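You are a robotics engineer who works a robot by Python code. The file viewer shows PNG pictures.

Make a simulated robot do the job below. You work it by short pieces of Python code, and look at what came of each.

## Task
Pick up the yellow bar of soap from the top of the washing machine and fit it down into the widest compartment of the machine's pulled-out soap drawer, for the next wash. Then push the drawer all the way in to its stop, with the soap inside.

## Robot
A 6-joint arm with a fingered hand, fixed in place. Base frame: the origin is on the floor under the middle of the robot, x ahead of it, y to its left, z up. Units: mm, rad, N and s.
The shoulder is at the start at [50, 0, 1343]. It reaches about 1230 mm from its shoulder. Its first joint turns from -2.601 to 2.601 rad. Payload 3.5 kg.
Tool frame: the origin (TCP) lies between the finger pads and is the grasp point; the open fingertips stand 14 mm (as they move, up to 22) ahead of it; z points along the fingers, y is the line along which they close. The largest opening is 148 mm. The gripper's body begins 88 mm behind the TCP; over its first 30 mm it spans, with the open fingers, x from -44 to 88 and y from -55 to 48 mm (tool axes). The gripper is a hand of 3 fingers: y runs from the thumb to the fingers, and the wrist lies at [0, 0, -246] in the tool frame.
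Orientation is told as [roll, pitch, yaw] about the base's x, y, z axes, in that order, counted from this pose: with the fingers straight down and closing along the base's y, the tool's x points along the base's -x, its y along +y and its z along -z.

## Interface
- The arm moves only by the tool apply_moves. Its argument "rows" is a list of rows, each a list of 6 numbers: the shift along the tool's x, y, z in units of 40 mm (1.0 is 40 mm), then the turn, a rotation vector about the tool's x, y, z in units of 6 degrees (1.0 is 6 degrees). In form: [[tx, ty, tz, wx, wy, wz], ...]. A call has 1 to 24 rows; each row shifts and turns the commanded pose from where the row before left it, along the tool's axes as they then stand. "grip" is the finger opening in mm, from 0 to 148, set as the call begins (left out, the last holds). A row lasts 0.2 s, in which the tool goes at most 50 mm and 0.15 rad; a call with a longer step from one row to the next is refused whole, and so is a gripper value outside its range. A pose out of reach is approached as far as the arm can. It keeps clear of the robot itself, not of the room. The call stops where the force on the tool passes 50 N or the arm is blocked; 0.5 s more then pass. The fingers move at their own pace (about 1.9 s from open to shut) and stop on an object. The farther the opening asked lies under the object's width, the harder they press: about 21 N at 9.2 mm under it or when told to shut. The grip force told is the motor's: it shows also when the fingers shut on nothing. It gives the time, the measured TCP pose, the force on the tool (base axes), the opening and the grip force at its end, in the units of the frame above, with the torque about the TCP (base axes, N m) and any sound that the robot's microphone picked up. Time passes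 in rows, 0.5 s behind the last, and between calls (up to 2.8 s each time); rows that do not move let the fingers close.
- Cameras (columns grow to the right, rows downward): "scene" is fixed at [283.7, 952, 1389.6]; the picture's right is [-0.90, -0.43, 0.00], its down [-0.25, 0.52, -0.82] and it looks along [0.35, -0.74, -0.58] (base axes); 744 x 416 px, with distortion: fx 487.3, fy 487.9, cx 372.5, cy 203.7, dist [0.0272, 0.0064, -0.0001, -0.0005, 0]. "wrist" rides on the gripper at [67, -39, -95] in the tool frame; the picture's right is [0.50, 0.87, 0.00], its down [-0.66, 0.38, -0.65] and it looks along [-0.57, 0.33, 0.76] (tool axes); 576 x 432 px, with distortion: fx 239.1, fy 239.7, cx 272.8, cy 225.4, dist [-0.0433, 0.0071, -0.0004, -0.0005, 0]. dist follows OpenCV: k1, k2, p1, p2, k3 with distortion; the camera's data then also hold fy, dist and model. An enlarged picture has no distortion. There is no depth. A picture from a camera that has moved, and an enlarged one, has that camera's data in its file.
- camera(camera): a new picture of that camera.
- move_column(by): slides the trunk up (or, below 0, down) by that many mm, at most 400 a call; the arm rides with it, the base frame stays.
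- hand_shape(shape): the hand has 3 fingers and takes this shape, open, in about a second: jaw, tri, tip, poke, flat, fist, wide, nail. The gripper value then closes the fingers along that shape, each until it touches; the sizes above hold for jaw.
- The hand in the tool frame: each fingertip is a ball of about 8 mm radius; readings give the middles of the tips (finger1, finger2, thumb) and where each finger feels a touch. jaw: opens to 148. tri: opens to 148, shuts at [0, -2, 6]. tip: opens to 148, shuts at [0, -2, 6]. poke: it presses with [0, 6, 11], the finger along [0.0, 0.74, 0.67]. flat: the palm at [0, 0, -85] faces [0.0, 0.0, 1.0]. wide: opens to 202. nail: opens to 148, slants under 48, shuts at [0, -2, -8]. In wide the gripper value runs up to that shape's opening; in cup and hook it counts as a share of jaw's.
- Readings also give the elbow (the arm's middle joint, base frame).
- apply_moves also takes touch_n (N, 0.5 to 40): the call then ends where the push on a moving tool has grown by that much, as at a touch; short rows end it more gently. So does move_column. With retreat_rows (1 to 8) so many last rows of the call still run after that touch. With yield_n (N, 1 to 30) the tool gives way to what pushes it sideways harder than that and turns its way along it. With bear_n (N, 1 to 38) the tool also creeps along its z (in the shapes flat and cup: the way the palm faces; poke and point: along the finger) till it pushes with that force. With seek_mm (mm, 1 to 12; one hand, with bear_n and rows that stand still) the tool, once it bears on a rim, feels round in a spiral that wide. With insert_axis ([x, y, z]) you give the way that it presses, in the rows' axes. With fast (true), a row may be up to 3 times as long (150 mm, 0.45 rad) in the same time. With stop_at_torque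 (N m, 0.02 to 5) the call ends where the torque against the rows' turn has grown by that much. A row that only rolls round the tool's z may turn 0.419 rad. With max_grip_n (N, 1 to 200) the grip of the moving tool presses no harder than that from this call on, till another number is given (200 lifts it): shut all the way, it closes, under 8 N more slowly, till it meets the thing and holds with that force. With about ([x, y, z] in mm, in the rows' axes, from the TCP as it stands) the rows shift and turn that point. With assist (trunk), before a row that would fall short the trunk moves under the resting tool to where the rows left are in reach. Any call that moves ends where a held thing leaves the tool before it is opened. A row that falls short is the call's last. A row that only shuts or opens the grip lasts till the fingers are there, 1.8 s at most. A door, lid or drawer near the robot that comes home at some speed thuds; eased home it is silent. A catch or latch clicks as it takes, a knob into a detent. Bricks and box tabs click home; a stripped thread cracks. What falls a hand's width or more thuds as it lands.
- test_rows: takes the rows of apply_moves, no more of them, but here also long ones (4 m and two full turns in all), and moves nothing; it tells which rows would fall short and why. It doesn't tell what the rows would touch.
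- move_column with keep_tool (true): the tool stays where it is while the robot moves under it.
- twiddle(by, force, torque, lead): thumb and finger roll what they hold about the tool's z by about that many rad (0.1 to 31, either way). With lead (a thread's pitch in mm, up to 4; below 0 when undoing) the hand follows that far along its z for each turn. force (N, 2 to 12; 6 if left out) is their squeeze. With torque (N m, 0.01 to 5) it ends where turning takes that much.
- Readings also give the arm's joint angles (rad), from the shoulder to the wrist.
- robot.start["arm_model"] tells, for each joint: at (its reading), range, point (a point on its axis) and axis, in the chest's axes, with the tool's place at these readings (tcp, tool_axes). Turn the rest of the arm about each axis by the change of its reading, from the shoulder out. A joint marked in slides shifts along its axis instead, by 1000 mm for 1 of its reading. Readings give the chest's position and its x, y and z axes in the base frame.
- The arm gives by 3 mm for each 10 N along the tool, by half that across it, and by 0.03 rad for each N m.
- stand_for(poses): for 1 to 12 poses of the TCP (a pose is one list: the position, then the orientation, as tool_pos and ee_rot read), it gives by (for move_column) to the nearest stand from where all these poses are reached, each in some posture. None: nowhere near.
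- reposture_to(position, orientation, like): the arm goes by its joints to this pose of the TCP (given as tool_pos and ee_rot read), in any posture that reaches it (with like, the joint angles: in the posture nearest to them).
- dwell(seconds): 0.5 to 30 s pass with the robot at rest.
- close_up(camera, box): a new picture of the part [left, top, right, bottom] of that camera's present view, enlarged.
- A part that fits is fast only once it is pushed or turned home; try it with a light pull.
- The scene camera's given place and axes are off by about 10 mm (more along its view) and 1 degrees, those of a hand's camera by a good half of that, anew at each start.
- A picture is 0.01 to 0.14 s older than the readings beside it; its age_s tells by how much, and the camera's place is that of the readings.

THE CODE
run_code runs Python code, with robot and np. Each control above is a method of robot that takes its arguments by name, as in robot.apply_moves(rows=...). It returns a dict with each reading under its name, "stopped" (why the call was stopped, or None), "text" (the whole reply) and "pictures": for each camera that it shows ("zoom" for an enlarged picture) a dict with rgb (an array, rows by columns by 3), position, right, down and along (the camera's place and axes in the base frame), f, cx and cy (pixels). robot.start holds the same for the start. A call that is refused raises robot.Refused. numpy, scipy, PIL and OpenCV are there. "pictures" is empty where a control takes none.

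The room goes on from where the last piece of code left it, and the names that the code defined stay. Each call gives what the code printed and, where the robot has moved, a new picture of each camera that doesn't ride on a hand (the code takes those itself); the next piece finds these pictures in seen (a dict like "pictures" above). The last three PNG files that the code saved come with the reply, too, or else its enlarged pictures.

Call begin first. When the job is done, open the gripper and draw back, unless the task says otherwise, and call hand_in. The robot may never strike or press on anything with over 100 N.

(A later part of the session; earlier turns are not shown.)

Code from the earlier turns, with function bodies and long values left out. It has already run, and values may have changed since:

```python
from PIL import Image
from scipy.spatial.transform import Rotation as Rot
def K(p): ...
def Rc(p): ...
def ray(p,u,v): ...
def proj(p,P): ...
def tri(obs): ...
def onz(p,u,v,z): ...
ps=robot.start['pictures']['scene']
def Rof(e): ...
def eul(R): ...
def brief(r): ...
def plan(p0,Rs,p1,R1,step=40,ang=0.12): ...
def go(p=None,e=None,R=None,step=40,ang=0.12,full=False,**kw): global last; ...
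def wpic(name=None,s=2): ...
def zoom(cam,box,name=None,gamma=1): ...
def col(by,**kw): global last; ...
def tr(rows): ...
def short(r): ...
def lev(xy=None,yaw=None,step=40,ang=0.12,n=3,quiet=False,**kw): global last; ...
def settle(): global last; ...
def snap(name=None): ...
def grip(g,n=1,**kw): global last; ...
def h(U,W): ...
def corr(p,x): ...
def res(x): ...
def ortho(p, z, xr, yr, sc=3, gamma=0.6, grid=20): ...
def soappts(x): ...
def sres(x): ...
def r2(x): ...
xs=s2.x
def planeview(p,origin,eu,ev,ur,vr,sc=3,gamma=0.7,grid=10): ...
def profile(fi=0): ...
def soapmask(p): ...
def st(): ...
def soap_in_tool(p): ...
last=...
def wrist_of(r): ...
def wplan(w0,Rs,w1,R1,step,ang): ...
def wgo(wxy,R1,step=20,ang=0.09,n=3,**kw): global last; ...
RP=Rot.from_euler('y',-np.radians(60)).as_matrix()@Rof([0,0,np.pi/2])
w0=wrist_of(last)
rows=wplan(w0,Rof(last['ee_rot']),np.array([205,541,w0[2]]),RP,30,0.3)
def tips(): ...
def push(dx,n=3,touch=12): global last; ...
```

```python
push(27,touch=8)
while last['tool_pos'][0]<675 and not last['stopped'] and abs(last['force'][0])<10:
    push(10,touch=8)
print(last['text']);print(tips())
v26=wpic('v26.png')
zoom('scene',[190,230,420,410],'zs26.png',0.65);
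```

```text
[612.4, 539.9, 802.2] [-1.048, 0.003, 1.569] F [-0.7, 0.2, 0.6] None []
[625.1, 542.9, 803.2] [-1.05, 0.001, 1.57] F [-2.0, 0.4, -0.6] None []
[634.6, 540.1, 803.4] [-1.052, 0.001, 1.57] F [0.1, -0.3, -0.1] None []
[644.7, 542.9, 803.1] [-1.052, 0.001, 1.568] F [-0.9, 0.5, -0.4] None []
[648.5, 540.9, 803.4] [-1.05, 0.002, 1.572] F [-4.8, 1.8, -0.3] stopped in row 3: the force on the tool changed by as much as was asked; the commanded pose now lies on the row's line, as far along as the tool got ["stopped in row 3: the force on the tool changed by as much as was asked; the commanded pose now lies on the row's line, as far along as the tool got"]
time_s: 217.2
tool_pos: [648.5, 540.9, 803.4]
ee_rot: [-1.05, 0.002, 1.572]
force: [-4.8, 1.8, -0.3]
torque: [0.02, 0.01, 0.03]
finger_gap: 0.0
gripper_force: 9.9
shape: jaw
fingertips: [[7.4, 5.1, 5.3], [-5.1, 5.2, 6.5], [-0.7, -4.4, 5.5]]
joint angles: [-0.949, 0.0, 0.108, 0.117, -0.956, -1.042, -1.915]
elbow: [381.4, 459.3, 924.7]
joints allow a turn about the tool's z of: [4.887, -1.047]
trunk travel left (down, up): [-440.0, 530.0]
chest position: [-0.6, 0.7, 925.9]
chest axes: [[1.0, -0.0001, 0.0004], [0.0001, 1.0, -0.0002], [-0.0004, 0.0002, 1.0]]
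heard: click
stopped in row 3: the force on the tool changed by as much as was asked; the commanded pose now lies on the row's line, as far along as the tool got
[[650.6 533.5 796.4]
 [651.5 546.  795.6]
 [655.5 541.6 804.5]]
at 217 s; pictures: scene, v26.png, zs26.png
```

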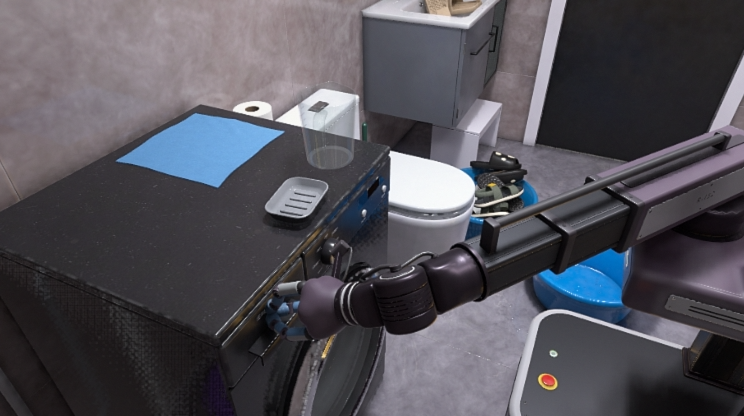

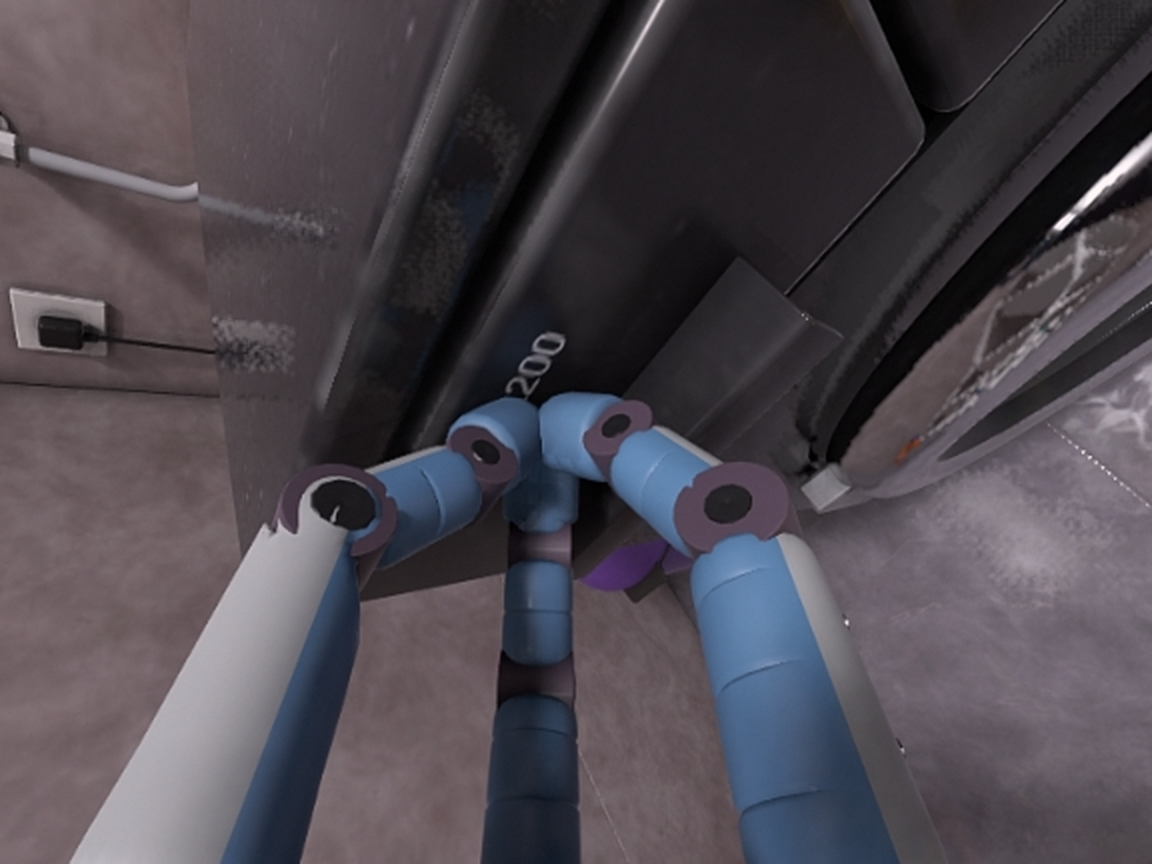

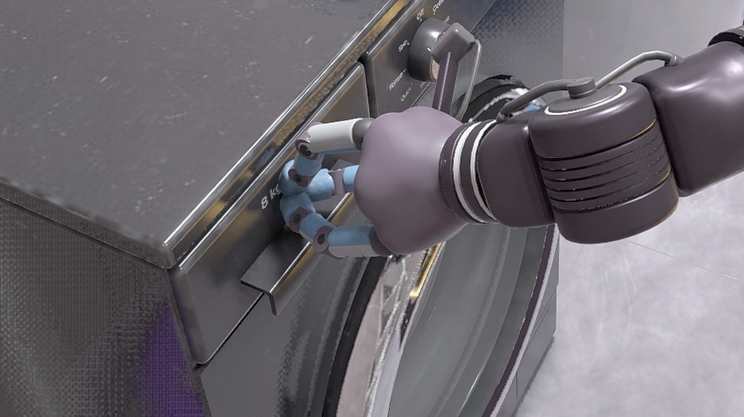

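```python
push(4,touch=7);print([l for l in last['text'].split('\n') if 'heard' in l]);print(tips())
wgo(wrist_of(last)[:2]+[-130,0],RP,step=20)
settle()
v27=wpic('v27.png')
zc=zoom('scene',[190,230,400,410],'zs27.png',0.6)
```

```text
[649.0, 541.0, 803.6] [-1.05, 0.002, 1.57] F [-8.4, -2.9, 2.1] None []
[]
[[651.1 533.6 796.6]
 [652.1 546.1 795.8]
 [656.  541.7 804.7]]
{'stopped': None, 'time_s': 221.7, 'tool_pos': [520.1, 541.5, 801.7], 'ee_rot': [-1.043, -0.006, 1.569], 'force': [-1.0, -0.4, -0.2], 'torque': [0.01, -0.06, -0.02], 'finger_gap': 0.0, 'gripper_force': 9.9}
wrist [307.6 541.1 925.6] [-1.127, 0.0, 0.075, 0.084, -0.998, -1.19, -1.799]
at 222 s; pictures: scene, v27.png, zs27.png
```

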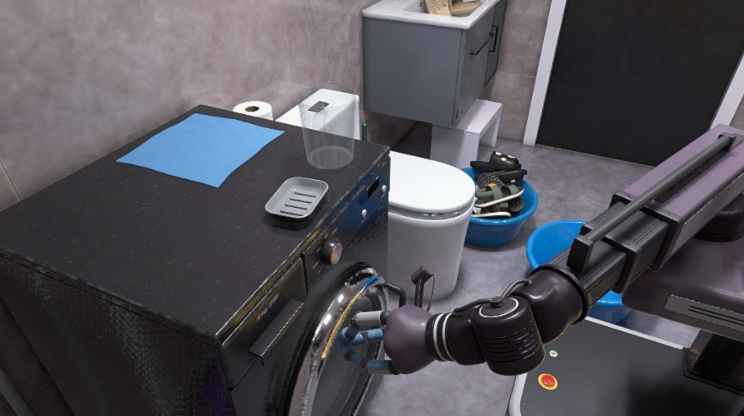

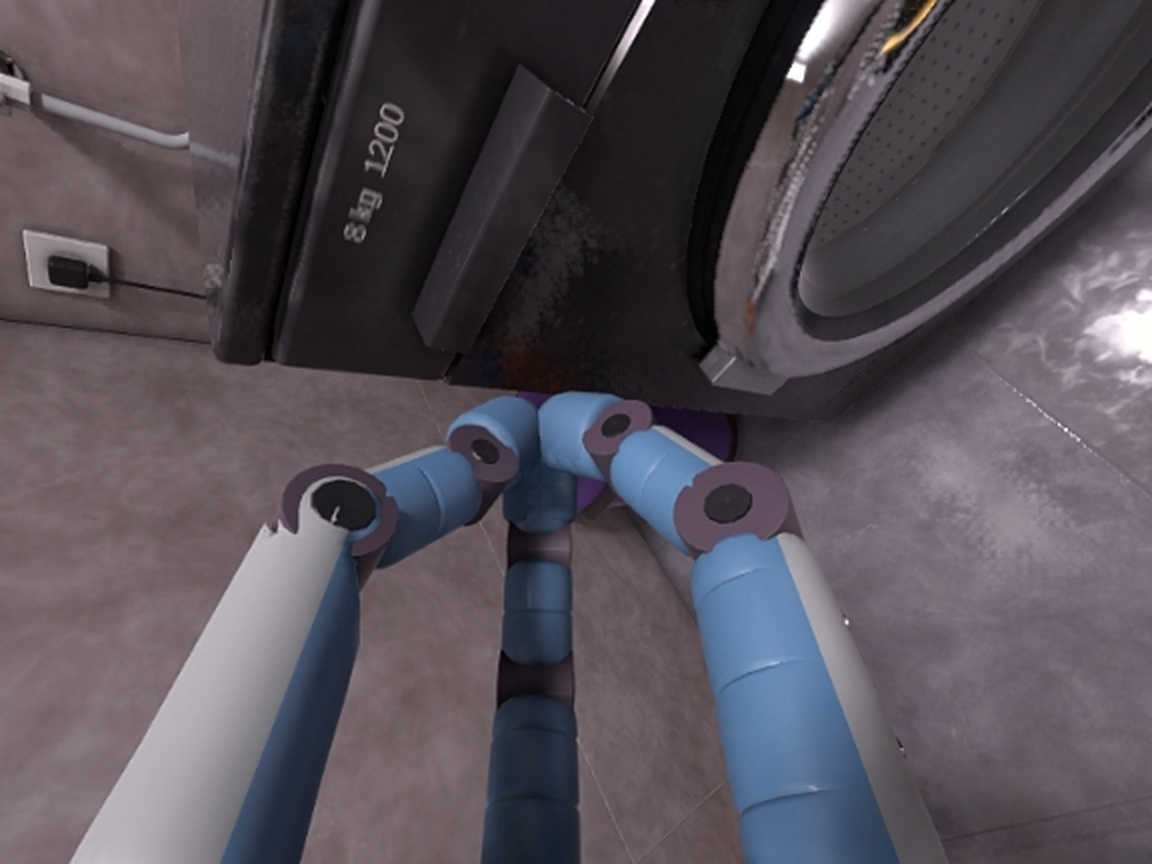

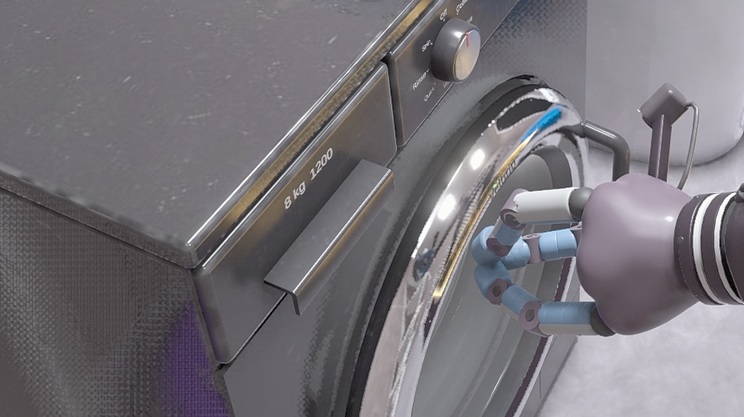

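```python
wgo(wrist_of(last)[:2]+[-80,0],RP,step=25)
col(260)
last=robot.apply_moves(rows=[[0]*6]*2,grip=148,max_grip_n=200);st()
last=robot.dwell(seconds=2)
zc=corr(zoom('scene',[190,230,400,410],'zs28.png',0.6),xs)
print('handle outer left now x:',onz(zc,296,293,772),' outer right:',onz(zc,392,171,772))
Image.fromarray(np.hstack([ps['rgb'],robot.camera(camera='scene')['pictures']['scene']['rgb']])).save('cmp.png')
```

```text
{'stopped': None, 'time_s': 224.5, 'tool_pos': [441.7, 540.9, 802.2], 'ee_rot': [-1.046, 0.002, 1.57], 'force': [0.7, -0.5, -1.6], 'torque': [-0.01, -0.01, 0.02], 'finger_gap': 0.0, 'gripper_force': 10.3}
wrist [228.8 541.3 925.5] [-1.253, 0.0, 0.061, 0.07, -1.026, -1.299, -1.735]
{'stopped': None, 'time_s': 227.9, 'tool_pos': [440.9, 542.3, 1061.4], 'ee_rot': [-1.046, 0.002, 1.57], 'force': [0.3, 0.6, 0.5], 'torque': [-0.01, 0.0, -0.04], 'finger_gap': 0.0, 'gripper_force': 9.9}
r [82.1 81.8 81.7] z [5.8 5.7 5.6] gap 146.7 gf 0.0 F [-0.6, -0.2, 0.0] T [-0.01, -0.01, 0.01] tp [440.9, 542.3, 1061.7] ['mean force: [0.04, 0.23, 0.22]']
handle outer left now x: [641.1 600.7 772. ]  outer right: [640.4 482.7 772. ]
at 231 s; pictures: scene, zs28.png, cmp.png
```

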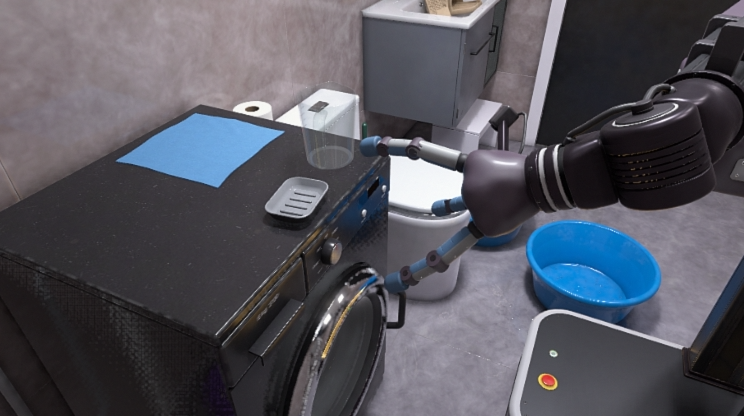

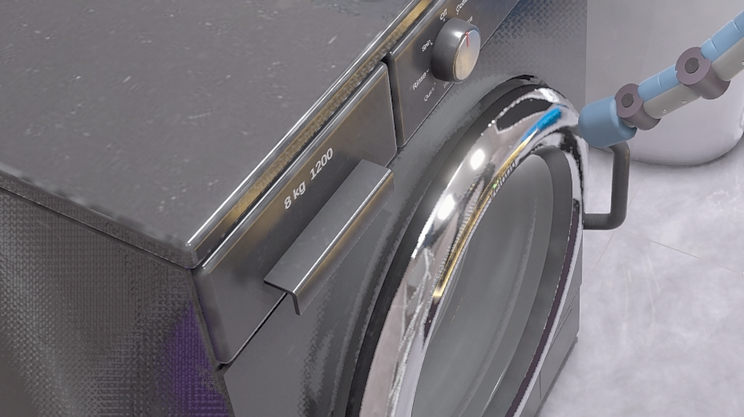

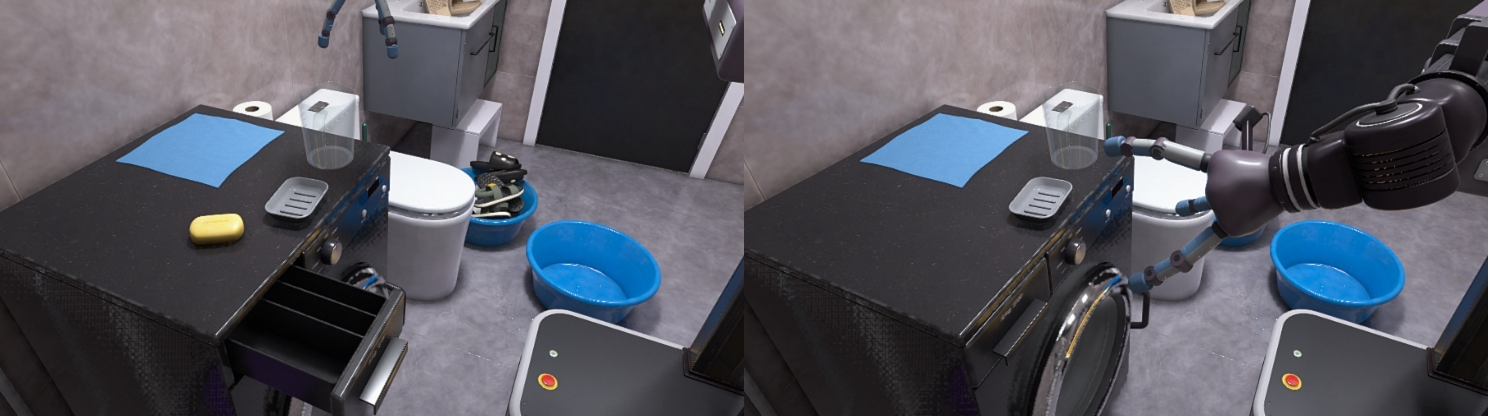

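Request:
hand_in()

```text
Handed in.
```

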